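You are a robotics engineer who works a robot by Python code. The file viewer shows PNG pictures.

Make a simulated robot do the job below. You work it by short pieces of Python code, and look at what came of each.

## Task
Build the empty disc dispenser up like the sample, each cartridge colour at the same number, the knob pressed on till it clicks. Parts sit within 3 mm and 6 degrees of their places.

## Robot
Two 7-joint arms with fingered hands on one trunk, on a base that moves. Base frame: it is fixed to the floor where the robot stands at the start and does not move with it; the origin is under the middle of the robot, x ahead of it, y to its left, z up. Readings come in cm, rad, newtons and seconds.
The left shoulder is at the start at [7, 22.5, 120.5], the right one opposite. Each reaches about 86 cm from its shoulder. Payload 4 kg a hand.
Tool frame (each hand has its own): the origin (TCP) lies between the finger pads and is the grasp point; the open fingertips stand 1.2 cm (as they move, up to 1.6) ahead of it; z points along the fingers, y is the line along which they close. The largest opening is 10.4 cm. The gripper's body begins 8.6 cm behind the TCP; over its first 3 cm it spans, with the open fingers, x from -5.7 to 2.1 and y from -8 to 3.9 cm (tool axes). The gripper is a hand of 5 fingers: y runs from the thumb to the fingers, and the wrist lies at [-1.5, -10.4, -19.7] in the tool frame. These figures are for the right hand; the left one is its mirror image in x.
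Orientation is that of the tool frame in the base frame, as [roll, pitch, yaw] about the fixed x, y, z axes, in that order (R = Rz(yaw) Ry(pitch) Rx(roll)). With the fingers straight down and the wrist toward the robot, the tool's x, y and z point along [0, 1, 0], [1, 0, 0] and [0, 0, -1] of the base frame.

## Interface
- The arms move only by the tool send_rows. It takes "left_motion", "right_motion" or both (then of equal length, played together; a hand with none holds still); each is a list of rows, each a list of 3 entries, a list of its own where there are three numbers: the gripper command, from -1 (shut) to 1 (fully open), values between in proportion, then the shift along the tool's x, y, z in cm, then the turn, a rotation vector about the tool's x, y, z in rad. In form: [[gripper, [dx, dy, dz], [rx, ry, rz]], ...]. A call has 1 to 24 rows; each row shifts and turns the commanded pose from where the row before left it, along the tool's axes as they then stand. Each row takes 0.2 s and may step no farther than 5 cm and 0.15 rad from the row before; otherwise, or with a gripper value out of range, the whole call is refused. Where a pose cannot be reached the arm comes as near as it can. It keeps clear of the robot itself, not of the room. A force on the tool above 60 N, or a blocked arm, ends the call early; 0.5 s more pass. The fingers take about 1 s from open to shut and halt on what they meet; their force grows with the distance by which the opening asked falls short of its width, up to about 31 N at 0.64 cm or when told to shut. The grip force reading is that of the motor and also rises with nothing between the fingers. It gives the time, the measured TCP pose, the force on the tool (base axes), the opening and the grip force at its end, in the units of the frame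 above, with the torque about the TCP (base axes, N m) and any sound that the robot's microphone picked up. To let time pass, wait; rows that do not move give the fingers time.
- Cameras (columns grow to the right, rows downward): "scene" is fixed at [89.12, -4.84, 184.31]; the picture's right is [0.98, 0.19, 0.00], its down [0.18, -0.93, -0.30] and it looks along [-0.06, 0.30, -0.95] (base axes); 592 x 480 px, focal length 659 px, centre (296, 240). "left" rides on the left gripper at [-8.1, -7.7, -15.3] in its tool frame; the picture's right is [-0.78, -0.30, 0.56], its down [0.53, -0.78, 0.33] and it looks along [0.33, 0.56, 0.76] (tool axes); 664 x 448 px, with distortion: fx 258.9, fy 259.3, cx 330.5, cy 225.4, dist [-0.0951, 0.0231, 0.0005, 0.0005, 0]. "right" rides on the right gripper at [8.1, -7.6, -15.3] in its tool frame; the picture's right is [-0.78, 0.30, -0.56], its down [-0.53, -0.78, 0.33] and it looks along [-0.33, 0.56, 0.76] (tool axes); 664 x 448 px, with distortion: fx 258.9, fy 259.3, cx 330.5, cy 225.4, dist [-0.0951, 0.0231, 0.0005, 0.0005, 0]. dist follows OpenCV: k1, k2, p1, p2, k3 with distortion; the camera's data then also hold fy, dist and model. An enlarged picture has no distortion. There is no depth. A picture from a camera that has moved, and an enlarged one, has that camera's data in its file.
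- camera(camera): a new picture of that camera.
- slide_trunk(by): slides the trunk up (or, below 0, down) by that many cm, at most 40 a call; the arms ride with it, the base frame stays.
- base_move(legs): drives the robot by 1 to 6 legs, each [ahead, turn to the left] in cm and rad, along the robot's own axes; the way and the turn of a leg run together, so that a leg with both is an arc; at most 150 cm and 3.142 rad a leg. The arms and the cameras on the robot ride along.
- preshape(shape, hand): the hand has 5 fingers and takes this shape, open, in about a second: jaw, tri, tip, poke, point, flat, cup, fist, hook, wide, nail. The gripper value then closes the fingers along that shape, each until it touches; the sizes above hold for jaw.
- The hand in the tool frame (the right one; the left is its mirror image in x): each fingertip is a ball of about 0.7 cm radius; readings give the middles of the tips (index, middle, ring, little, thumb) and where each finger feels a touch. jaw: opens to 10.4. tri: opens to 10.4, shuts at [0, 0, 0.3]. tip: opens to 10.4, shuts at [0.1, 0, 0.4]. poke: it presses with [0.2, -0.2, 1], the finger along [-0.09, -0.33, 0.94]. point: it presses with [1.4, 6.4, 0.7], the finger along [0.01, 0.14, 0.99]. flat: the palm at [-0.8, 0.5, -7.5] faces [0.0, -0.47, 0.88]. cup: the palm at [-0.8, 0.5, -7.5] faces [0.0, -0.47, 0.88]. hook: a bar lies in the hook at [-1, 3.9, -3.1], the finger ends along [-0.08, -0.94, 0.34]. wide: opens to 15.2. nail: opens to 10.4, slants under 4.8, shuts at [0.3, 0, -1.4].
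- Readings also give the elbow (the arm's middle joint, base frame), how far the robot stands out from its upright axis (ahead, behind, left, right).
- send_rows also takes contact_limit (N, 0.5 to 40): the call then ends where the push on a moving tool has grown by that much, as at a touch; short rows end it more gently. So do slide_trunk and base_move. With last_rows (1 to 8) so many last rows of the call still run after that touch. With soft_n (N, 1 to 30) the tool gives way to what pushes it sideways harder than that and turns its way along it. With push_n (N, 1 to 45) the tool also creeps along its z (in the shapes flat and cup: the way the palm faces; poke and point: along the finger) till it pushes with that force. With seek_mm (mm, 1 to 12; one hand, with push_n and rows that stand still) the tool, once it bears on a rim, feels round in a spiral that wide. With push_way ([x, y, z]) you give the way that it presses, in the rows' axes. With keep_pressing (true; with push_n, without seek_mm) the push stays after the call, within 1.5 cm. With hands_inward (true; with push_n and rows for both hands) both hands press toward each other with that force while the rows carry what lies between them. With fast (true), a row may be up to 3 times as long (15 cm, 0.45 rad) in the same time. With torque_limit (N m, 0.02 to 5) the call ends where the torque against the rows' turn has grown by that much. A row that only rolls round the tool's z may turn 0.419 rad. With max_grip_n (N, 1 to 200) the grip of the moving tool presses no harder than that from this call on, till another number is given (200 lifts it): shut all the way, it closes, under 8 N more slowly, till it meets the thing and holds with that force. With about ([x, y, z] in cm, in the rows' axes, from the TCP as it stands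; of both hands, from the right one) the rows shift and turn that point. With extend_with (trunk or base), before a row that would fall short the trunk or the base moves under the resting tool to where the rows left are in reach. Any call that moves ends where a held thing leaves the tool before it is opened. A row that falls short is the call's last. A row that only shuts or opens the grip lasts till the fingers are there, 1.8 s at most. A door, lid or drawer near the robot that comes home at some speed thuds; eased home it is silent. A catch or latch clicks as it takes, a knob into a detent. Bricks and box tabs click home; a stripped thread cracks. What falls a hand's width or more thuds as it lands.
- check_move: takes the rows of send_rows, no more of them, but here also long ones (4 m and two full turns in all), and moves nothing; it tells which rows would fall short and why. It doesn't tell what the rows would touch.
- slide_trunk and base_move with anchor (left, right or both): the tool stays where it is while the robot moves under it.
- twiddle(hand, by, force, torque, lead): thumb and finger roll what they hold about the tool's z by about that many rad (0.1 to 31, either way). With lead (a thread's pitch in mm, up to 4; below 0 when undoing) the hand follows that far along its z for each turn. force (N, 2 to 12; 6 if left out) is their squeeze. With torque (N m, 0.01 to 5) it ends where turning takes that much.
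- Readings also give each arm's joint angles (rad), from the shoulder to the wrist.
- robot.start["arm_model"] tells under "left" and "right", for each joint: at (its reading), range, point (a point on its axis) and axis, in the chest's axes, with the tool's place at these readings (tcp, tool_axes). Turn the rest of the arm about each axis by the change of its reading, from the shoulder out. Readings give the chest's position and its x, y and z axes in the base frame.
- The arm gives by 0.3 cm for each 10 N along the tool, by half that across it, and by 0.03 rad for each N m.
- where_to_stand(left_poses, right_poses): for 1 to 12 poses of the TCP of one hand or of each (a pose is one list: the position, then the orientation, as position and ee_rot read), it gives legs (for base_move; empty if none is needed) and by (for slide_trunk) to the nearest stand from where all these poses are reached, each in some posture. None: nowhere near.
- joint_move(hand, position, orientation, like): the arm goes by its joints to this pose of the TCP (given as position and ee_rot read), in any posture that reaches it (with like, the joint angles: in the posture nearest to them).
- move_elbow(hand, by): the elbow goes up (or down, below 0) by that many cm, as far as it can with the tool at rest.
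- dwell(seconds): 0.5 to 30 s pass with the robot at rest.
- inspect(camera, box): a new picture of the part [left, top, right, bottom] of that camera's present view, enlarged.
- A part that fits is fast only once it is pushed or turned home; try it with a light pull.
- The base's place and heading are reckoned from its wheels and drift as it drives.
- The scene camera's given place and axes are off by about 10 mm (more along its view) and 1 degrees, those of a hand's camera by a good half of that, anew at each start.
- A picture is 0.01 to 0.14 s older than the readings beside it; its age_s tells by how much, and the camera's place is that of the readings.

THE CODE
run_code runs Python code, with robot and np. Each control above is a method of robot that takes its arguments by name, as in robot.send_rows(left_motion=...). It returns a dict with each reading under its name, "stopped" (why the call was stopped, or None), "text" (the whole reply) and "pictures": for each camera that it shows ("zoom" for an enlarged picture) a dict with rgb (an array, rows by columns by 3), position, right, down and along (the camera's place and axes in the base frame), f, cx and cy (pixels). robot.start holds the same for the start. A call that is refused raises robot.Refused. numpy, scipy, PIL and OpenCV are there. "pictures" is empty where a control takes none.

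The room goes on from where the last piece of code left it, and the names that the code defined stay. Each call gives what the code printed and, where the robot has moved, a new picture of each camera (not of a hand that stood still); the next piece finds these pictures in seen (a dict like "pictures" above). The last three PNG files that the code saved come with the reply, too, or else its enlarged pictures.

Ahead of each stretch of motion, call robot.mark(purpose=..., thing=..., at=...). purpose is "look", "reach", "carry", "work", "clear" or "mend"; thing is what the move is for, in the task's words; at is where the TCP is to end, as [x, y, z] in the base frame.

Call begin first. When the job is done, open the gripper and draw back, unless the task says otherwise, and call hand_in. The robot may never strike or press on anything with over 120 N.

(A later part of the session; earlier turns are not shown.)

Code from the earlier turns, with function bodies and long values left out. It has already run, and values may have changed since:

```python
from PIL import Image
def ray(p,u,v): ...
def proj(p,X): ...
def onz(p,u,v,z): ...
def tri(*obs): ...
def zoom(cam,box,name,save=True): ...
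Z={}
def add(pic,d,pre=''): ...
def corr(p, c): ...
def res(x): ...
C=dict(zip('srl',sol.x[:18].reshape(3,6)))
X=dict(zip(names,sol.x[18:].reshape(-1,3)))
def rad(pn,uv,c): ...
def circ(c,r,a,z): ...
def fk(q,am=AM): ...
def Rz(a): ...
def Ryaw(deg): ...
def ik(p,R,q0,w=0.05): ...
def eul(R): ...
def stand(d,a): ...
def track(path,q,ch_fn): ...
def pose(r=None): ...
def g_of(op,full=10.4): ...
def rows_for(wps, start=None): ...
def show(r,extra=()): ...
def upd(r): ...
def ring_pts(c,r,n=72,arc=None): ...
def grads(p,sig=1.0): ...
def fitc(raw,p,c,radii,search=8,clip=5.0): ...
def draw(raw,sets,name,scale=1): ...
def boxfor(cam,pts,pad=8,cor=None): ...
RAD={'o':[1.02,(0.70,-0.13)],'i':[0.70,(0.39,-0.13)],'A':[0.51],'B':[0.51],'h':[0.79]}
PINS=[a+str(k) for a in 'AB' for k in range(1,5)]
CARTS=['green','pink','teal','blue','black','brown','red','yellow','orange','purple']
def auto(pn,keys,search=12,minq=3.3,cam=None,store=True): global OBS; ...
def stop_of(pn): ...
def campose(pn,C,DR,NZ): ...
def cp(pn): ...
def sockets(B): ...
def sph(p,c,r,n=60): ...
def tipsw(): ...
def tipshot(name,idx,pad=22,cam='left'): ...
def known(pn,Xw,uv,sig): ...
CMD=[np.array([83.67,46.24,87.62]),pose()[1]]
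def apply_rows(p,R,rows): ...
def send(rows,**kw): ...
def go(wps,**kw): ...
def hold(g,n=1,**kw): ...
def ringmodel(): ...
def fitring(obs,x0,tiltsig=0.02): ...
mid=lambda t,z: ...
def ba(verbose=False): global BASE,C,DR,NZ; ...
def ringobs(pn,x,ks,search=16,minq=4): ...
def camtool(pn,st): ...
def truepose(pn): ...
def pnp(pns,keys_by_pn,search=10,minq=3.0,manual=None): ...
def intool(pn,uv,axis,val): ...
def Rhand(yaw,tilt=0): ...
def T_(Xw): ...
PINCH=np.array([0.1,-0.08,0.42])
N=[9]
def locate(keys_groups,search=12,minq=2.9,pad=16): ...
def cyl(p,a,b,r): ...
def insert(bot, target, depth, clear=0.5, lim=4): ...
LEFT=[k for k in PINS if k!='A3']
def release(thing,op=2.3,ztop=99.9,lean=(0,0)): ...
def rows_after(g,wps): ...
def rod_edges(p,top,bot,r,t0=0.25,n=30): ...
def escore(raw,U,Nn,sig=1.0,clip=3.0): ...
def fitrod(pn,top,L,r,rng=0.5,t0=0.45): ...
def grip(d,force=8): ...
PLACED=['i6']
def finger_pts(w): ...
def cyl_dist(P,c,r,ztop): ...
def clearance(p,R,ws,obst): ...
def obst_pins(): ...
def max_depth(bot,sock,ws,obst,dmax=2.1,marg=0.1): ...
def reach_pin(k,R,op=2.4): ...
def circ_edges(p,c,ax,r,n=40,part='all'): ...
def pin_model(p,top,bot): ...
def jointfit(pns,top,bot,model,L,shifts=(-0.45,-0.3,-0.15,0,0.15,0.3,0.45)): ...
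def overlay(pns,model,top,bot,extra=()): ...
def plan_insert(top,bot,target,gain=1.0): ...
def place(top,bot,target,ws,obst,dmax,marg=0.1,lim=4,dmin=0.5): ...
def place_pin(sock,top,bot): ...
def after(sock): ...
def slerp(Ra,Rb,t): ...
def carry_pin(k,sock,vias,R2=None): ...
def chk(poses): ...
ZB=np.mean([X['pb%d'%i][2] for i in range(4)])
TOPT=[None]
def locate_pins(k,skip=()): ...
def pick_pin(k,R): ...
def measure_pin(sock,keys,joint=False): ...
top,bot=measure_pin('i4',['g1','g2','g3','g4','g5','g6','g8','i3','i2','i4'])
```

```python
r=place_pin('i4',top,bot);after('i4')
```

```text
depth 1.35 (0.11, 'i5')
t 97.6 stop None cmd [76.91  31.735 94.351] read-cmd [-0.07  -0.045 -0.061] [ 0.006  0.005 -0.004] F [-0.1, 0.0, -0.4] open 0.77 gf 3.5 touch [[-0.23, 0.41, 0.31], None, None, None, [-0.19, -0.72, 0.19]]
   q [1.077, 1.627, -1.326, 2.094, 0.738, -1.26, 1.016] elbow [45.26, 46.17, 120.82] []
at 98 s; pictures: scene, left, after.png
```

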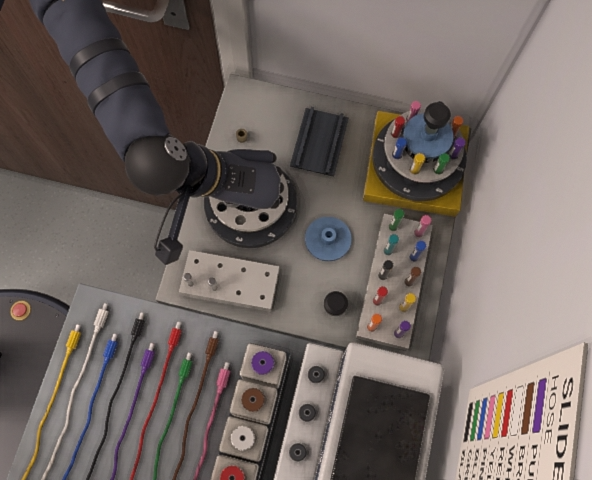

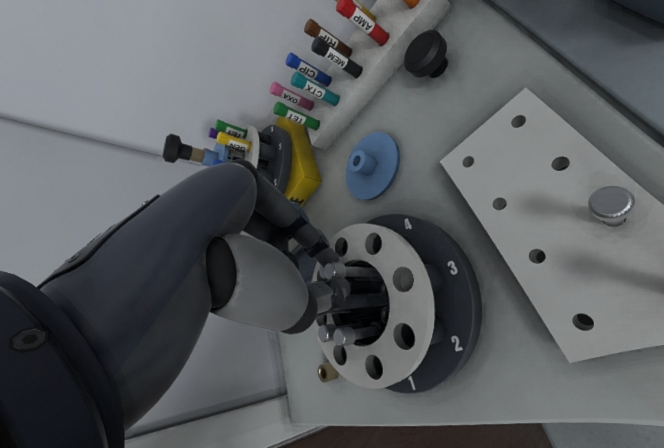

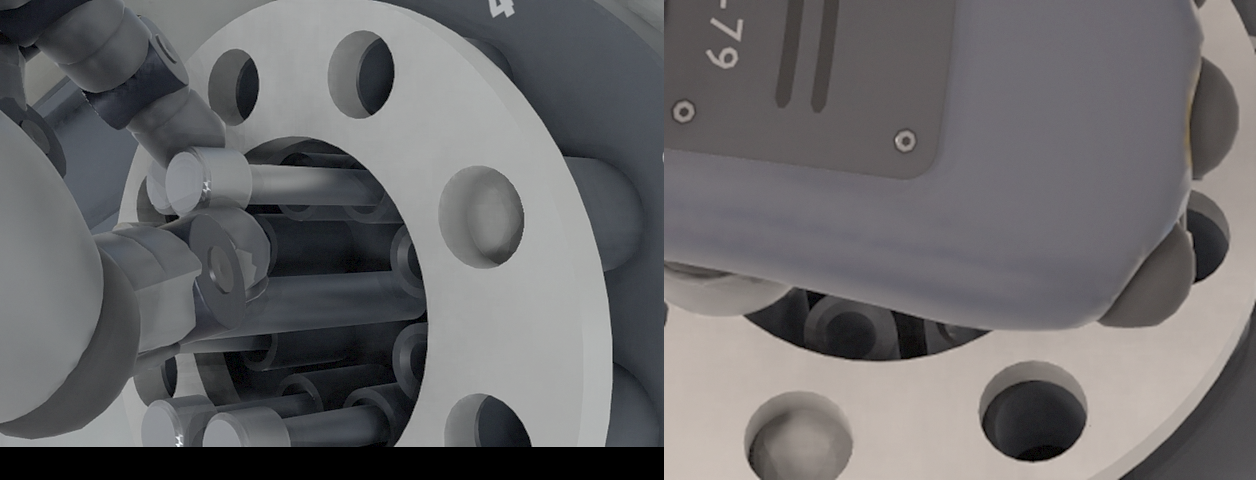

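```python
PINCH=np.array([0.16,-0.08,0.42])
for k in PINS: X['q'+k][2]=88.33
r=release('steel pin',lean=(0.3,-0.5));PLACED.append('i4')
BIAS=np.array([-0.14,-0.15,-0.05])
pick_pin('B2',Rhand(-22,20))
carry_pin('B2','i3',[[73.9,22.5,100.0],[74.9,28,100.3]],Rhand(-22,20))
top,bot=measure_pin('i3',['g1','g2','g3','g4','g7','g8','i3','i2'])
```

```text
t 99.7 stop None cmd [77.21  31.235 99.9  ] read-cmd [-0.12  -0.035  0.12 ] [ 0.005  0.007 -0.003] F [0.2, 0.4, -0.4] open 2.36 gf 0.1 touch None
   q [1.15, 1.639, -1.21, 2.115, 0.864, -1.384, 0.902] elbow [44.92, 46.55, 121.24] []
pick clearance (0.15, 'B1')
t 102.0 stop None cmd [73.342 18.173 92.357] read-cmd [-0.152 -0.003 -0.027] [ 0.001  0.001 -0.002] F [-0.4, -0.4, -0.4] open 2.36 gf 0.0 touch None
   q [0.969, 1.489, -1.3, 2.325, 0.574, -1.204, 0.918] elbow [48.88, 44.88, 118.48] []
pnp [('B1', [0.0, 0.1]), ('B2', [0.0, 0.1]), ('qA1', [0.0, -0.1]), ('qA3', [-0.1, -1.5]), ('qA4', [0.5, 0.0]), ('qB3', [0.1, 0.1]), ('qB4', [-0.6, 1.1])] 
 true-cmd [-0.27  -0.051 -0.082] [ 0.001  0.003 -0.   ]
correction [ 0.131 -0.099  0.032] n 7
t 103.5 stop None cmd [73.473 18.074 92.389] read-cmd [-0.183 -0.054  0.011] [ 0.001  0.001 -0.002] F [0.5, -0.7, 0.6] open 0.61 gf 8.0 touch [[-0.1, 0.49, 0.32], None, None, None, [-0.09, -0.73, 0.32]]
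   q [0.97, 1.485, -1.299, 2.321, 0.574, -1.204, 0.916] elbow [48.95, 44.95, 118.33] []
pnp [('B1', [-0.1, -0.2]), ('qA1', [-0.5, 0.1]), ('qA2', [0.5, -0.2]), ('qA3', [2.6, 2.7]), ('qA4', [0.3, -0.2]), ('qB3', [-0.4, -0.3]), ('qB4', [-0.2, 0.3])] 
 true-cmd [-0.244 -0.007 -0.115] [-0.001  0.003 -0.   ]
top moved -0.06000000000000022 -0.03000000000000025 q 1.5599928042372184 top in tool [ 0.237 -0.133 -0.088]
t 106.7 stop None cmd [75.101 30.781 97.742] read-cmd [-0.251  0.119 -0.092] [ 0.001  0.001 -0.002] F [-0.2, -0.1, -0.1] open 0.96 gf 7.9 touch [[-0.07, 0.53, 0.43], None, None, None, [-0.18, -0.75, 0.19]]
   q [1.049, 1.854, -1.281, 2.19, 0.925, -0.853, 0.517] elbow [39.23, 47.47, 124.74] []
pnp [('g1', [-0.9, -0.0]), ('g2', [-0.1, 0.4]), ('g3', [0.2, -0.2]), ('g4', [0.5, -0.3]), ('g7', [1.3, 0.4]), ('g8', [-0.4, -0.1])] 
 true-cmd [-0.374 -0.043 -0.113] [ 0.001  0.001 -0.   ]
single: top-nominal [ 0.05  -0.051  0.013] q 2.12 | lean [-0.207  0.072 -5.936] q 2.99 | end-socket [-0.477  0.054  1.917]
at 107 s; pictures: scene, left, ov_l33_0.png, ov_l34_0.png, ov_joint.png
```

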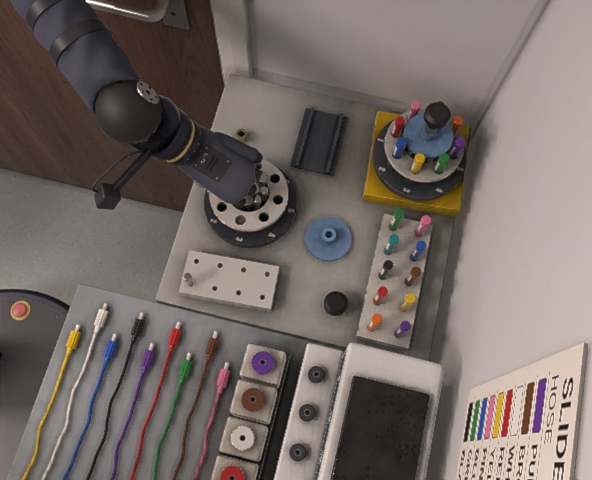

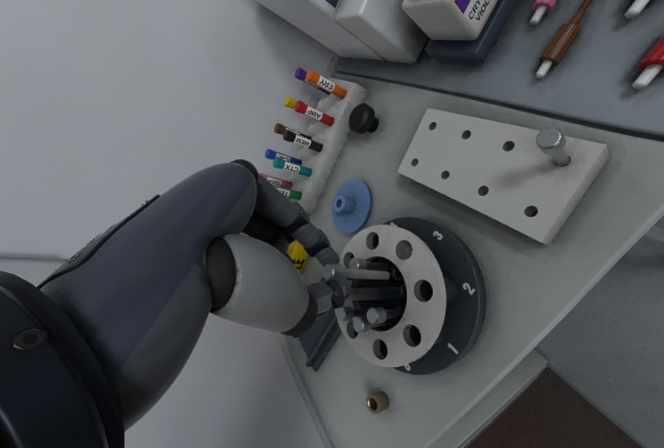

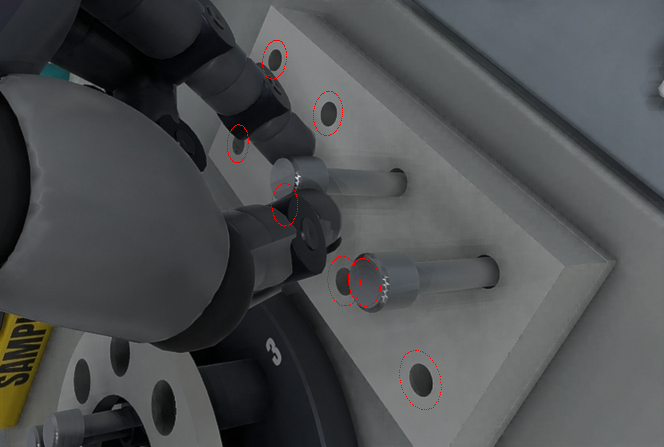

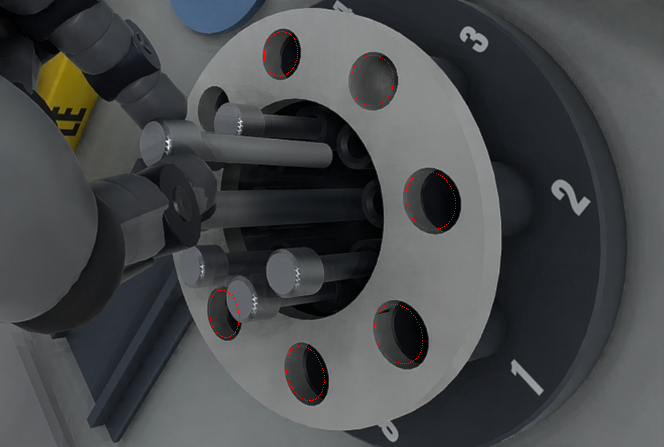

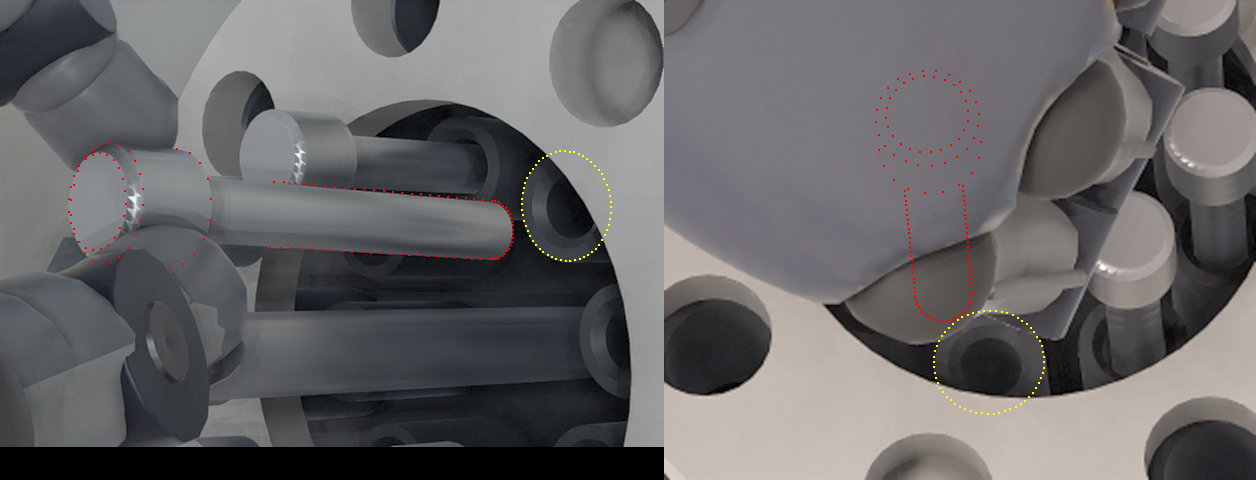

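```python
def approach(top,bot,target,h):
    ptn,Rtn,pc,Rc,h0=plan_insert(top,bot,target)
    return go([(pc+[0,0,h],Rc,None,0.6)])
r=approach(top,bot,X['i3'],0.5)
top,bot=measure_pin('i3',['g1','g2','g3','g4','g7','g8'])
if np.linalg.norm((bot-X['i3'])[:2])<0.25: r=place_pin('i3',top,bot);after('i3')
```

```text
t 107.6 stop None cmd [75.377 30.797 96.331] read-cmd [-0.277  0.033 -0.161] [ 0.004  0.01  -0.003] F [0.8, 0.2, -0.4] open 0.96 gf 7.9 touch [[-0.11, 0.49, 0.41], None, None, None, [-0.1, -0.7, 0.18]]
   q [1.037, 1.848, -1.333, 2.19, 0.824, -0.796, 0.595] elbow [39.33, 47.93, 124.59] []
pnp [('g1', [-0.6, -0.0]), ('g2', [-0.0, 0.3]), ('g3', [0.4, -0.1]), ('g4', [0.6, -0.1]), ('g8', [-0.1, 0.2])] 
 true-cmd [-0.404 -0.145 -0.143] [ 0.005  0.009 -0.002]
single: top-nominal [ 0.049 -0.05   0.014] q 2.05 | lean [-0.023  0.053 -5.94 ] q 3.0 | end-socket [-0.053 -0.048  0.471]
depth 1.15 (0.1, 'i4')
t 108.8 stop None cmd [75.408 30.896 94.712] read-cmd [-0.218 -0.076 -0.142] [ 0.004  0.002 -0.005] F [0.1, 0.3, 0.0] open 0.96 gf 7.6 touch [[-0.14, 0.52, 0.35], None, None, None, [-0.07, -0.64, 0.18]]
   q [1.025, 1.838, -1.382, 2.178, 0.745, -0.75, 0.658] elbow [39.9, 47.75, 124.43] []
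at 109 s; pictures: scene, left, ov_l35_0.png, ov_joint.png, after.png
```

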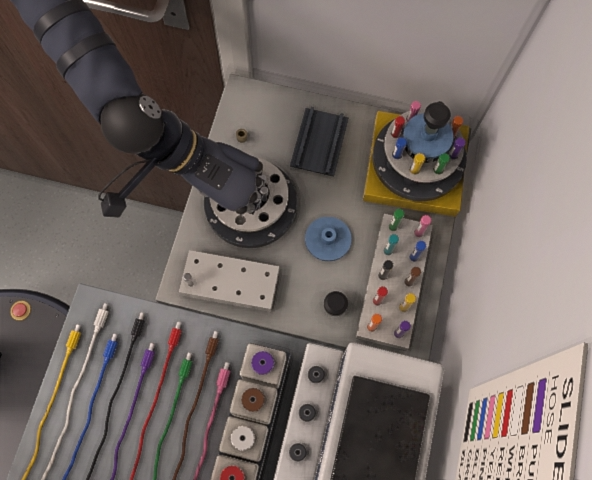

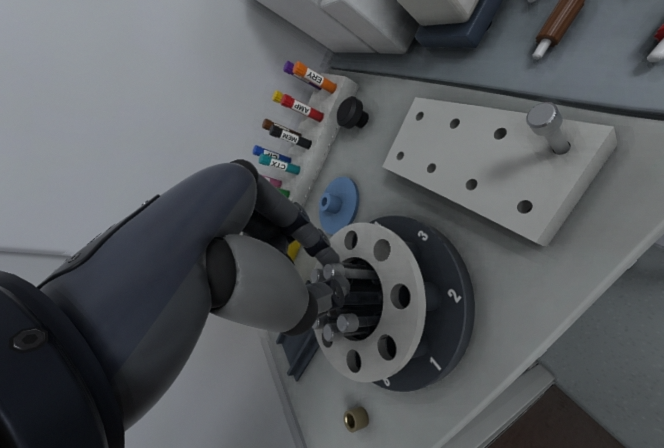

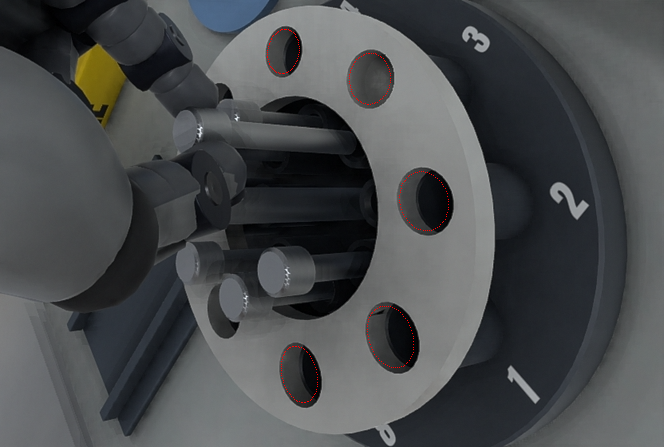

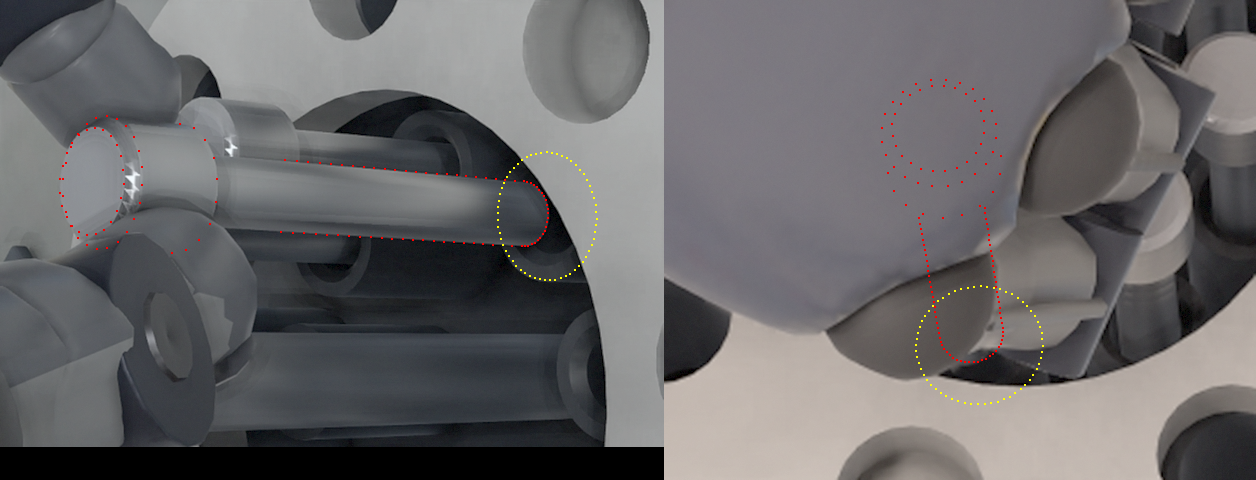

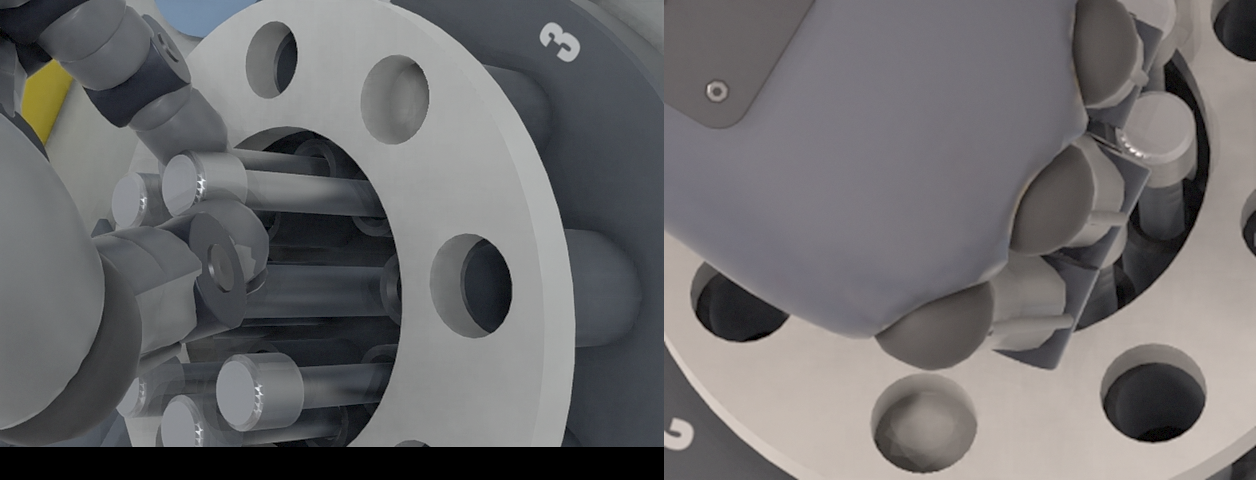

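```python
r=release('steel pin',lean=(0,-0.5));PLACED.append('i3')
BIAS=np.array([-0.28,-0.08,-0.1])
pick_pin('B1',Rhand(-25,20))
BIAS=np.array([-0.36,-0.08,-0.1])
carry_pin('B1','i2',[[70.7,22.5,100.0],[72.9,28.7,100.3]],Rhand(-25,20))
top,bot=measure_pin('i2',['g1','g2','g3','g4','g7','g8'])
```

```text
t 110.9 stop None cmd [75.408 30.396 99.9  ] read-cmd [-0.368 -0.026 -0.21 ] [ 0.006  0.001 -0.004] F [-0.6, 0.1, -1.2] open 2.31 gf 0.1 touch None
   q [1.049, 1.88, -1.232, 2.215, 0.941, -0.85, 0.524] elbow [38.51, 47.85, 125.13] []
pick clearance (9, None)
t 113.2 stop None cmd [69.863 18.012 92.405] read-cmd [-0.323 -0.032 -0.025] [0.007 0.001 0.001] F [-0.2, 0.2, -0.2] open 2.36 gf 0.1 touch None
   q [0.899, 1.559, -1.283, 2.443, 0.522, -1.194, 0.948] elbow [47.28, 45.57, 119.23] []
pnp [('B1', [-0.1, 0.3]), ('qA1', [-0.5, 0.1]), ('qA2', [0.2, -0.7]), ('qA3', [-0.1, 0.2]), ('qA4', [-0.0, 0.0]), ('qB2', [0.3, 0.1]), ('qB3', [0.3, -1.9]), ('qB4', [0.1, 0.9])] 
 true-cmd [-0.287  0.08  -0.143] [0.006 0.002 0.   ]
correction [ 0.008 -0.162  0.041] n 8
t 114.1 stop None cmd [69.871 17.849 92.446] read-cmd [-0.201  0.071  0.054] [0.007 0.001 0.001] F [0.0, 0.2, 1.2] open 0.4 gf 5.8 touch [[-0.08, 0.44, 0.49], None, None, None, [-0.03, -0.88, 0.31]]
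   q [0.901, 1.55, -1.281, 2.443, 0.522, -1.201, 0.948] elbow [47.45, 45.64, 119.21] []
pnp [('qA1', [-0.5, 0.1]), ('qA2', [1.1, 2.2]), ('qA3', [0.1, -1.0]), ('qA4', [-0.1, -0.7]), ('qB2', [-0.5, -0.0]), ('qB3', [0.6, -0.3]), ('qB4', [-0.2, 1.7])] 
 true-cmd [-0.332  0.013 -0.085] [0.007 0.003 0.   ]
top moved -0.15000000000000013 0.08999999999999964 q 1.615744348138953 top in tool [ 0.395 -0.244  0.069]
t 117.4 stop None cmd [73.636 31.477 97.792] read-cmd [-0.076  0.013 -0.132] [0.007 0.001 0.001] F [-0.1, 0.2, 0.1] open 0.74 gf 7.9 touch [[-0.06, 0.35, 0.34], None, None, None, [-0.16, -0.8, 0.35]]
   q [1.051, 1.918, -1.299, 2.217, 0.963, -0.791, 0.442] elbow [37.06, 47.72, 125.19] []
pnp [('g1', [-0.8, -0.1]), ('g2', [-0.1, 0.0]), ('g3', [0.3, -0.2]), ('g4', [0.5, -0.1]), ('g7', [1.0, 0.8]), ('g8', [-0.5, 0.0])] 
 true-cmd [-0.248 -0.082 -0.06 ] [0.005 0.002 0.   ]
single: top-nominal [ 0.059 -0.071  0.011] q 2.09 | lean [-0.029 -0.003 -5.94 ] q 2.96 | end-socket [0.036 0.085 1.924]
at 117 s; pictures: scene, left, ov_l37_0.png, ov_l38_0.png, ov_joint.png
```

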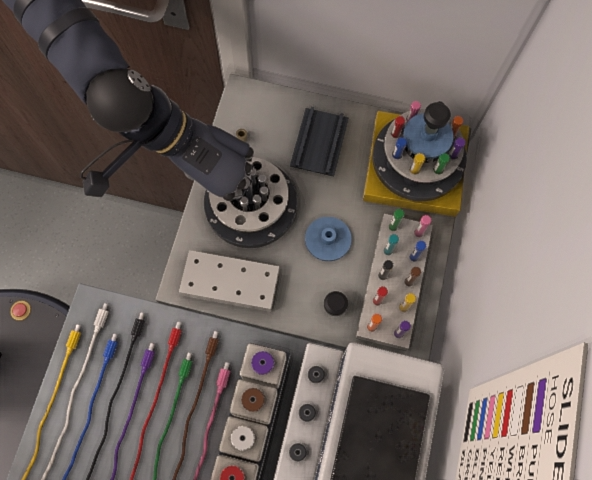

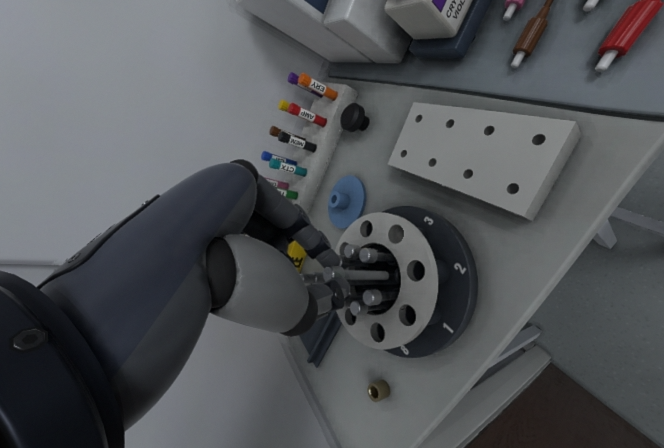

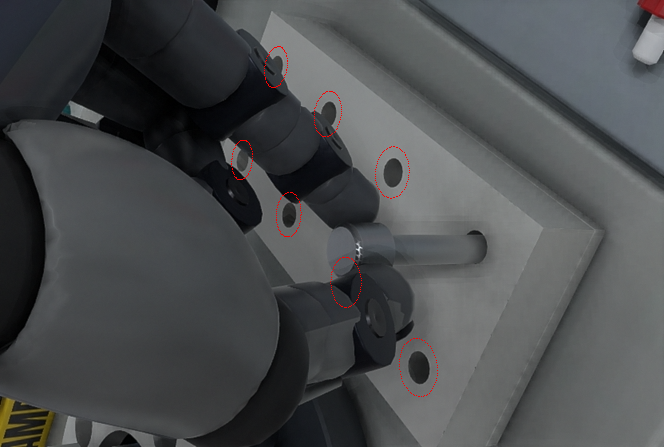

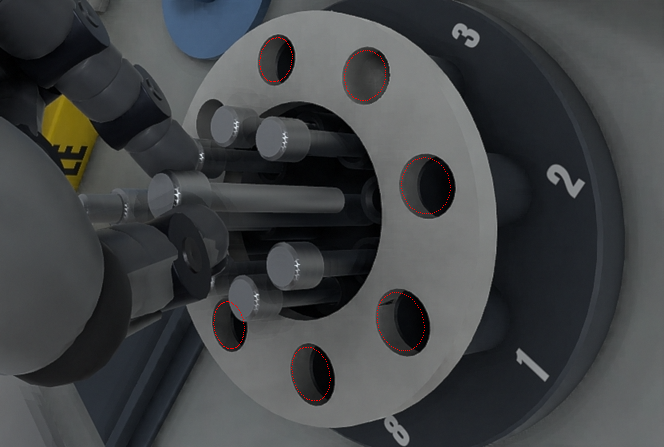

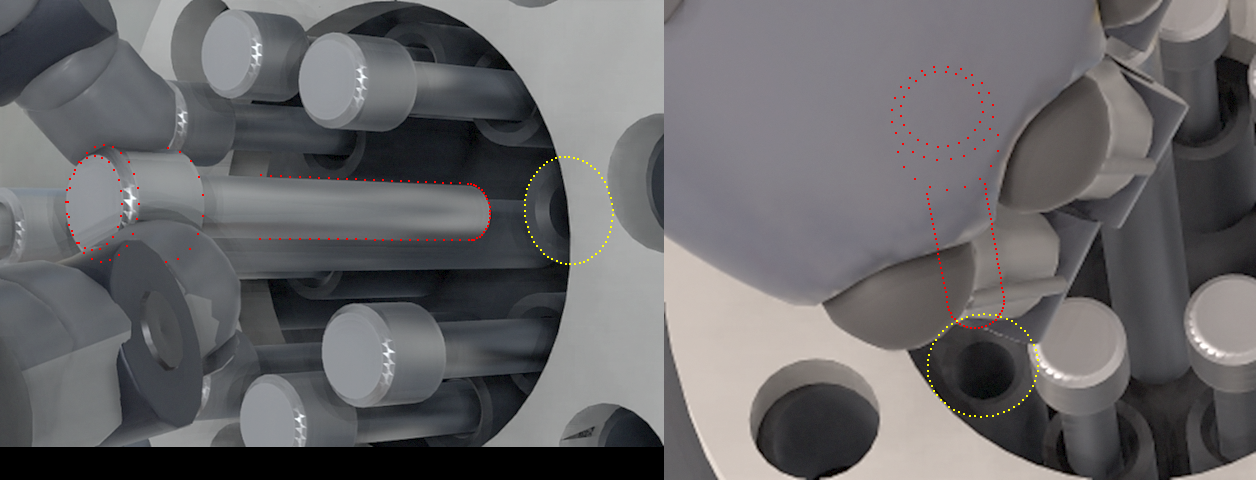

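```python
d=bot-cp('l38_0')['position'];d/=np.linalg.norm(d)
r=place_pin('i2',top-0.06*d,bot-0.06*d);after('i2')
```

```text
depth 0.95 (0.13, 'i3')
t 119.3 stop None cmd [73.603 31.411 94.872] read-cmd [-0.163  0.169  0.098] [0.007 0.006 0.001] F [-0.9, 0.5, -0.9] open 0.74 gf 7.5 touch [[-0.13, 0.49, 0.35], None, None, None, [-0.18, -0.78, 0.29]]
   q [1.03, 1.888, -1.377, 2.204, 0.838, -0.738, 0.532] elbow [37.95, 48.02, 124.96] []
at 119 s; pictures: scene, left, after.png
```

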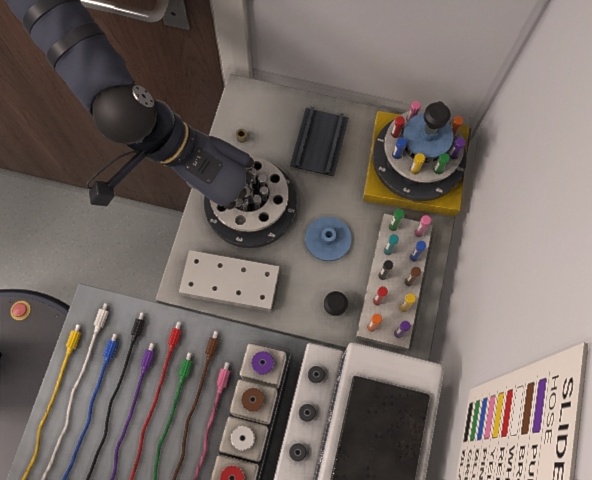

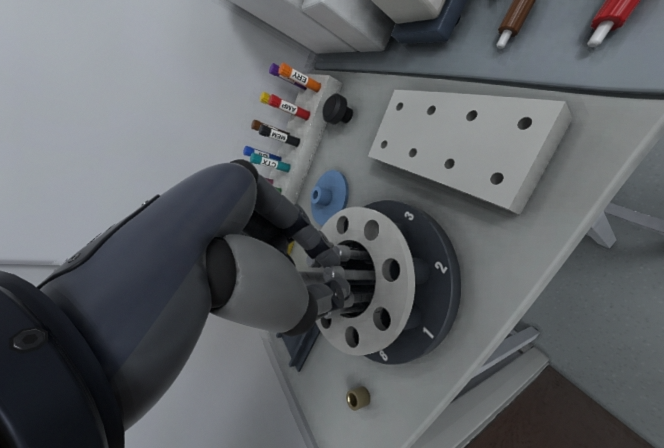

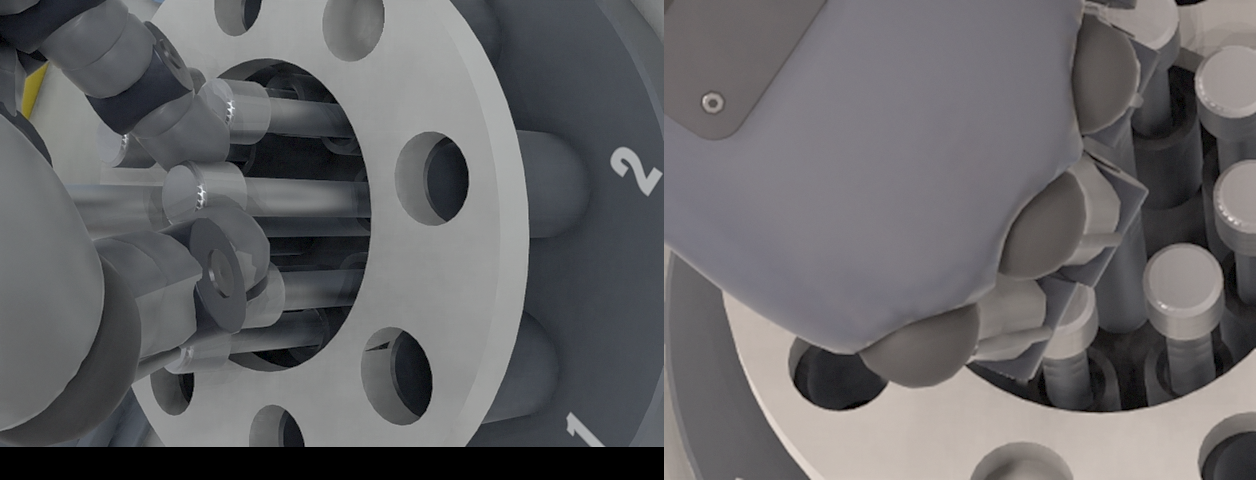

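```python
r=release('steel pin',lean=(0,-0.3));PLACED.append('i2')
ob,(pt,Rt)=locate([['g1','g2','g3','g4','g7','g8']],14,3.8,20)
pn='l%d_0'%N[0]
draw(Z[pn],[(proj(cp(pn),ring_pts(np.r_[X['i%d'%k][:2],93.55],0.48)),'red') for k in range(1,9)],'ov_pins',2)
NUM=dict(red=1,blue=2,yellow=3,green=4,purple=5,orange=6,black=7,pink=8)
CTOP=95.55
print({k:X[k] for k in CARTS},X['cb0'],X['cb1'])
def obst_disp(placed): return obst_pins()+[('c%d'%k,X['o%d'%k],0.8,CTOP) for k in placed]
def obst_rack(left,k): return [(a,X[a],0.76,X[a][2]) for a in left if a!=k]
order=['purple','orange','black','green','pink','red','yellow','blue']
left=list(CARTS);placed=[]
for k in order:
    s=''
    for yaw in range(-40,41,10):
        R=Rhand(yaw)
        a=clearance(X[k]-[0,0,0.62]-R@PINCH,R,(1.5,2.7),obst_rack(left,k))[0]
        b=clearance(np.r_[X['o%d'%NUM[k]][:2],CTOP+0.2-0.62]-R@PINCH,R,(1.5,2.5),obst_disp(placed))[0]
        s+='%d:%.1f/%.1f  '%(yaw,a,b)
    print(k,NUM[k],s);left.remove(k);placed.append(NUM[k])
```

```text
t 121.3 stop None cmd [73.603 31.111 99.9  ] read-cmd [-0.163 -0.071  0.02 ] [0.006 0.005 0.001] F [-0.9, 0.7, -0.2] open 2.44 gf 0.0 touch None
   q [1.079, 1.93, -1.246, 2.234, 1.037, -0.845, 0.394] elbow [36.84, 48.03, 125.17] []
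pnp [('g1', [-0.9, 0.1]), ('g2', [0.0, 0.2]), ('g3', [0.4, -0.3]), ('g4', [0.4, -0.5]), ('g7', [1.1, 0.3]), ('g8', [-0.7, -0.0])] 
 true-cmd [-0.324 -0.101 -0.075] [0.006 0.007 0.002]
{'green': array([97.585, 33.511, 94.077]), 'pink': array([101.601,  33.388,  94.075]), 'teal': array([97.435, 29.51 , 94.079]), 'blue': array([101.46 ,  29.379,  94.077]), 'black': array([97.296, 25.529, 94.075]), 'brown': array([101.294,  25.378,  94.079]), 'red': array([97.137, 21.524, 94.08 ]), 'yellow': array([101.14 ,  21.389,  94.073]), 'orange': array([96.985, 17.534, 94.079]), 'purple': array([100.997,  17.389,  94.074])} [95.875 35.328 88.311] [95.04  15.705 88.308]
purple 5 -40:1.0/1.1  -30:0.6/0.9  -20:0.3/0.5  -10:0.1/0.1  0:0.1/0.1  10:0.2/0.4  20:0.5/0.8  30:0.9/1.1  40:1.3/1.2  
orange 6 -40:1.7/0.2  -30:2.1/0.6  -20:2.4/1.0  -10:2.7/1.2  0:2.6/1.1  10:2.2/1.0  20:1.8/0.7  30:1.4/0.3  40:1.2/0.1  
black 7 -40:1.1/-0.1  -30:0.6/-0.3  -20:0.2/-0.4  -10:-0.1/-0.3  0:-0.2/0.0  10:-0.2/0.4  20:0.1/0.8  30:0.5/1.2  40:1.0/1.2  
green 4 -40:1.1/0.2  -30:0.6/0.6  -20:0.2/1.0  -10:-0.1/1.1  0:-0.2/1.2  10:-0.1/1.4  20:0.1/1.1  30:0.5/0.7  40:1.0/0.3  
pink 8 -40:1.5/-0.2  -30:1.9/0.1  -20:2.2/0.6  -10:2.5/0.5  0:2.6/0.1  10:2.2/-0.2  20:1.8/-0.4  30:1.6/-0.4  40:1.4/-0.1  
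red 1 -40:1.1/0.2  -30:0.6/0.4  -20:0.2/0.3  -10:-0.1/0.2  0:-0.2/-0.2  10:-0.1/-0.1  20:0.1/0.3  30:0.5/0.7  40:1.0/0.3  
yellow 3 -40:1.7/1.3  -30:2.1/1.3  -20:2.4/0.9  -10:2.7/0.5  0:2.8/0.1  10:2.5/-0.2  20:2.3/-0.4  30:2.0/-0.4  40:1.6/-0.1  
blue 2 -40:1.1/-0.1  -30:0.7/-0.3  -20:0.3/-0.4  -10:0.1/-0.3  0:0.1/0.0  10:0.2/0.3  20:0.5/0.4  30:0.9/0.3  40:1.3/-0.1
at 121 s; pictures: scene, left, ov_l39_0.png, ov_pins.png
```

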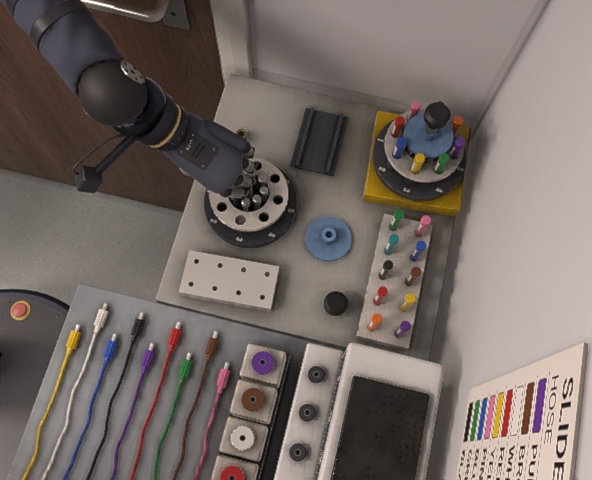

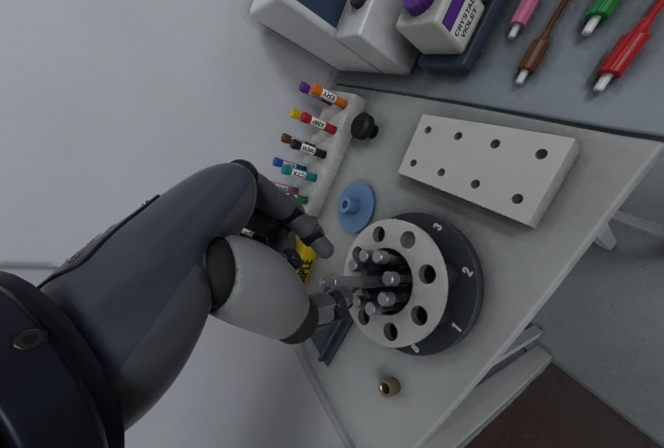

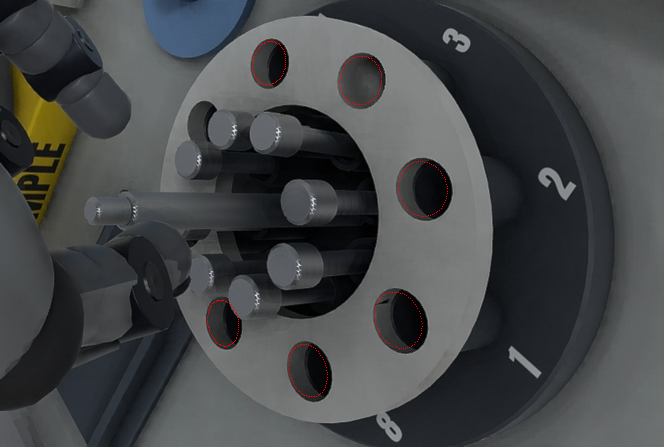

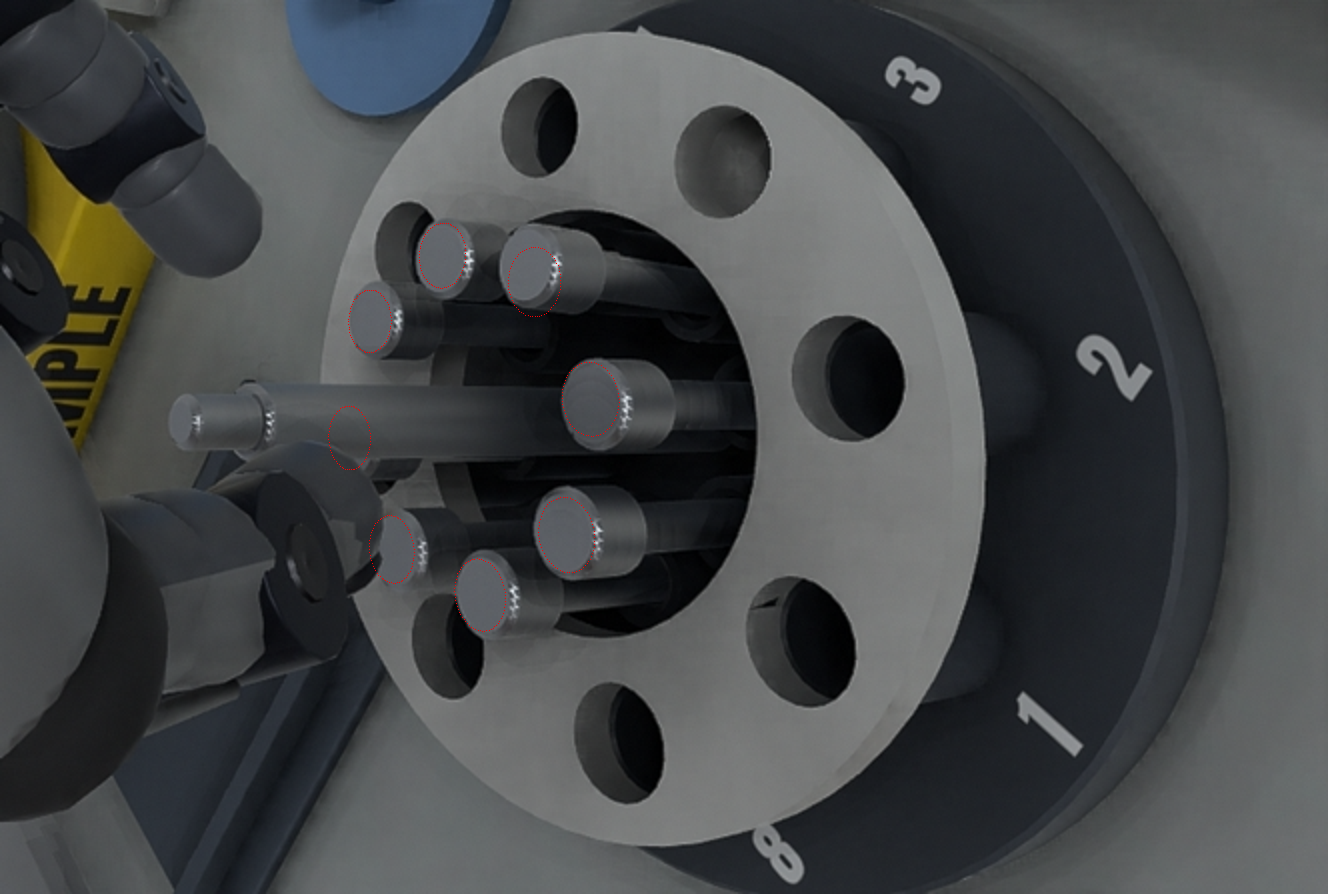

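```python
CL=list(CARTS);CP=[]
for k in CARTS: X['r'+k]=np.r_[X[k][:2],88.31];RAD['r'+k]=[0.70]
RB=np.array([-0.1,-0.05,-0.05])
def reach_cart(k,R,stop=0.0,op=2.7,ztravel=100.0):
    hp=X[k]-[0,0,0.62];tcp=hp-R@PINCH-RB;p0=CMD[0].copy();R1=CMD[1].copy()
    c=clearance(tcp+RB,R,(1.5,op),obst_rack(CL,k));print('pick clearance',c);assert c[0]>0.25
    robot.mark(purpose='reach',thing=k+' cartridge',at=tcp.tolist())
    xy=lambda t:p0[:2]+(tcp[:2]-p0[:2])*t
    wp=[(np.r_[xy(0.12),ztravel+0.2],slerp(R1,R,0.1),g_of(op),3.0),(np.r_[xy(0.7),ztravel],slerp(R1,R,0.72),None,4.2),(np.r_[xy(0.94),98.2],slerp(R1,R,0.97),None,3.6),(tcp+[0,0,2.2],R,None,2.4)]
    if stop<2.2: wp+=[(tcp+[0,0,0.7],R,None,1.6),(tcp,R,None,0.8)]
    rows=rows_for(wp,tuple(CMD));c=robot.check_move(left_motion=rows)['text'];assert c.startswith('every'),c
    send(rows);return hp
def locate_rack(k,skip=()):
    near=sorted([a for a in CARTS if a not in skip],key=lambda a:np.linalg.norm(X[a]-X[k]+[1,1,0]))[:8]
    keys=[a if a in CL else 'r'+a for a in near]
    ob,(pt,Rt)=locate([keys],14,3.6,22);return ob,pt,Rt
R=Rhand(-30)
hp=reach_cart('purple',R,2.2)
ob,pt,Rt=locate_rack('purple');print(Rt.T@(hp-pt))
```

```text
pick clearance (0.64, 'orange')
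t 124.3 stop None cmd [101.087  17.26   96.124] read-cmd [-0.207 -0.13  -0.114] [ 0.008  0.003 -0.005] F [-0.2, 0.0, -0.1] open 2.88 gf 0.1 touch None
   q [1.255, 0.876, -1.065, 0.885, 1.412, -1.018, -0.276] elbow [62.52, 30.78, 114.19] []
pnp [('orange', [-0.0, -0.2]), ('red', [-0.1, 0.0]), ('brown', [-0.2, 0.6]), ('black', [0.2, 0.2]), ('blue', [-0.1, -0.5])] 
 true-cmd [-0.342 -0.118 -0.096] [ 0.007  0.003 -0.006]
[0.33  0.108 2.575]
at 124 s; pictures: scene, left, ov_l40_0.png
```

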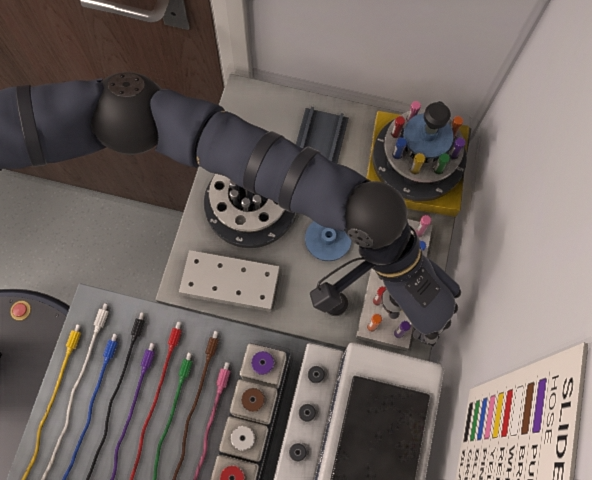

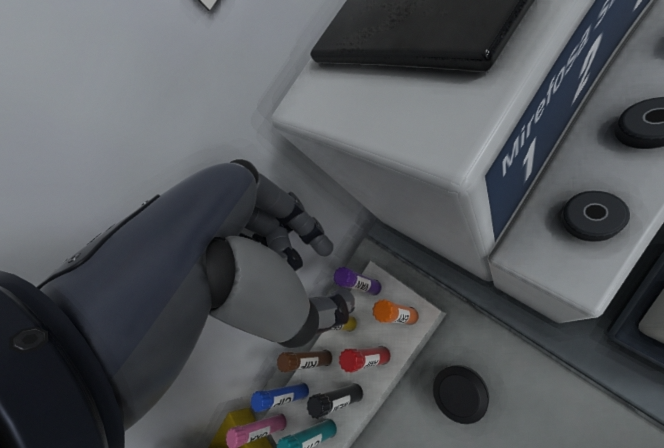

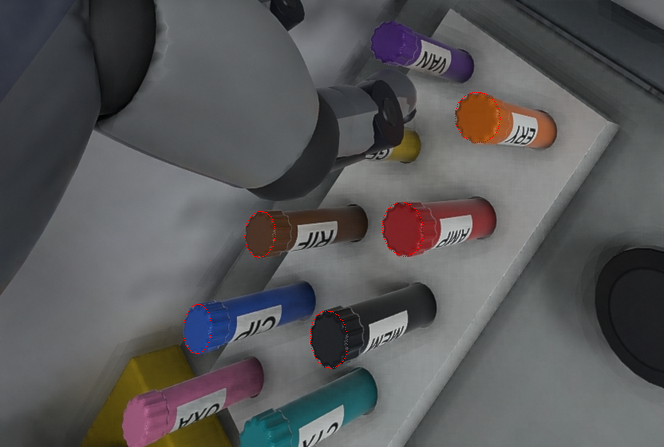

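```python
RB=pt-CMD[0]
tcp=hp-R@PINCH-RB
r=go([(tcp+[0,0,1.2],R,g_of(2.4),1),(tcp,R,None,0.6)])
def cap_edges(p,top,ax):
    E=[circ_edges(p,top,ax,0.71,36),circ_edges(p,top+1.22*ax,ax,0.73,12,'near')]
    return np.concatenate([e[0] for e in E]),np.concatenate([e[1] for e in E])
def cart_model(p,top,bot):
    ax=(bot-top)/np.linalg.norm(bot-top)
    E=[rod_edges(p,top,bot,0.65,0.3,30),cap_edges(p,top,ax)]
    return np.concatenate([e[0] for e in E]),np.concatenate([e[1] for e in E])
def grip_cart(k,hp):
    ob,pt,Rt=locate_rack(k);e=hp-(pt+Rt@PINCH);print('correction',e,'n',len(ob))
    assert np.linalg.norm(e)<0.45 and len(ob)>=3
    r=grip(e,10);assert r['left_touch'] and r['left_touch'][0] and r['left_touch'][4]
    ob,pt,Rt=locate_rack(k,(k,))
    pn='l%d_z'%N[0];zoom('left',boxfor('left',[X[k],X['r'+k]],24,C['l']),pn,False);p=cp(pn)
    def f(x):
        top=np.r_[x,X[k][2]];ax=X['r'+k]-top;ax/=np.linalg.norm(ax)
        return -escore(Z[pn],*cap_edges(p,top,ax))
    g=np.arange(-.3,.31,.03);sc=np.array([[f(X[k][:2]+[a,b]) for b in g] for a in g]);i,j=np.unravel_index(sc.argmin(),sc.shape)
    top=X[k]+[g[i],g[j],0];TOPT[0]=Rt.T@(top-pt);print('top moved',round(g[i],2),round(g[j],2),'q',round(-sc.min(),2),'top in tool',TOPT[0])
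    return pn,top
CLEN=8.0
def carry_cart(k,vias,R2=None,ztop=104.0):
    p0=CMD[0].copy();R=CMD[1].copy();s=X['o%d'%NUM[k]];R2=R if R2 is None else R2
    tc=np.r_[s[:2],91.9+CLEN]-R2@TOPT[0]-BIAS
    robot.mark(purpose='carry',thing=k+' cartridge',at=(tc-[0,0,4.1]).tolist())
    n=len(vias)
    wp=[(p0+[0,0,2.6],R,None,0.9),(p0+[0,0,5.0],R,None,2.4)]+[(v,slerp(R,R2,(i+1)/(n+0.3)),None,3.8) for i,v in enumerate(vias)]+[(tc+[0,0,1.8],R2,None,2.8),(tc,R2,None,1.0)]
    rows=rows_for(wp,tuple(CMD));c=robot.check_move(left_motion=rows)['text'];assert c.startswith('every'),c
    CL.remove(k)
    return send(rows)
def measure_cart(k,keys,joint=True):
    sock='g%d'%NUM[k]
    ob,(pt,Rt)=locate([keys],14,3.8,20)
    n=N[0];top0=pt+Rt@TOPT[0]
    pn='l%d_z'%n;zoom('left',boxfor('left',[top0,top0-[0,0,CLEN],X[sock]],18,C['l']),pn,False)
    p=cp(pn);uv,b,s,U=fitc(Z[pn],p,top0,[0.71],12,clip=3)
    o,d=ray(p,*uv);top=o+d*np.linalg.norm(top0-o)
    bot,q=fitrod(pn,top,CLEN,0.65,0.7,0.3)
    print('single: top-nominal',top-top0,'q',round(s,2),'| lean',bot-top,'q',round(q,2),'| end-hole',bot-X[sock])
    sn='s_%d'%n;zoom('scene',boxfor('scene',[top,bot,X[sock]],11,C['s']),sn,False)
    if joint:
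        top,bot=jointfit([pn,sn],top,bot,cart_model,CLEN,(-0.2,0,0.2));print('top-nominal',top-top0,'end-hole',bot-X[sock])
    overlay([pn,sn],cart_model,top,bot,[(X[sock],0.79)])
    return top,bot
grip_cart('purple',hp)
BIAS=np.array([-0.28,-0.08,-0.03])
carry_cart('purple',[[100.9,17.6,102.4],[97.5,19.3,103.2],[92,23,103.2],[82,31.5,102.6]])
top,bot=measure_cart('purple',['g1','g2','g3','g4','g7','g8'],False)
```

```text
t 125.4 stop None cmd [101.328  17.328  93.97 ] read-cmd [-0.138 -0.038 -0.16 ] [ 0.007  0.004 -0.004] F [0.7, 0.0, -0.5] open 2.14 gf 0.1 touch None
   q [1.222, 0.852, -1.054, 0.838, 1.419, -0.981, -0.314] elbow [62.31, 30.24, 113.33] []
pnp [('purple', [-0.3, -0.0]), ('orange', [-0.0, 0.2]), ('red', [-0.0, -0.3]), ('brown', [-0.2, 0.2]), ('black', [0.2, 1.1]), ('blue', [0.1, -1.0])] 
 true-cmd [-0.259 -0.061 -0.164] [ 0.006  0.004 -0.005]
correction [-0.082 -0.06   0.067] n 6
t 126.3 stop None cmd [101.246  17.268  94.037] read-cmd [-0.116 -0.088 -0.207] [ 0.005  0.004 -0.004] F [0.5, 0.2, 0.3] open 0.88 gf 10.5 touch [[-0.13, 0.42, 0.38], None, None, None, [-0.02, -0.89, 0.36]]
   q [1.22, 0.853, -1.056, 0.843, 1.417, -0.981, -0.307] elbow [62.72, 30.21, 113.75] []
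pnp [('orange', [0.3, -0.1]), ('red', [-0.2, -0.2]), ('brown', [0.1, 0.6]), ('black', [-0.5, 0.7]), ('blue', [0.2, -1.0])] 
 true-cmd [-0.22  -0.091 -0.18 ] [ 0.007  0.006 -0.005]
top moved -0.09 -0.0 q 1.58 top in tool [ 0.123 -0.211 -0.215]
t 130.0 stop None cmd [80.078 33.029 99.715] read-cmd [-0.178 -0.019  0.045] [ 0.005  0.004 -0.004] F [0.1, 0.1, 0.2] open 0.95 gf 10.1 touch [[-0.08, 0.53, 0.39], None, None, None, [0.07, -0.91, 0.16]]
   q [1.07, 1.758, -1.187, 1.719, 1.806, -0.826, -0.279] elbow [41.64, 47.22, 123.01] []
pnp [('g1', [-0.3, -0.3]), ('g2', [0.7, 0.6]), ('g3', [0.0, -0.0]), ('g4', [0.0, -0.3]), ('g7', [0.2, 1.1]), ('g8', [-0.3, -0.3])] 
 true-cmd [-0.363 -0.052 -0.032] [ 0.005  0.004 -0.004]
single: top-nominal [ 0.096 -0.018  0.064] q 2.08 | lean [ 0.107  0.195 -7.997] q 2.43 | end-hole [0.197 0.305 0.76 ]
at 130 s; pictures: scene, left, ov_l42_0.png, ov_l43_0.png, ov_joint.png
```

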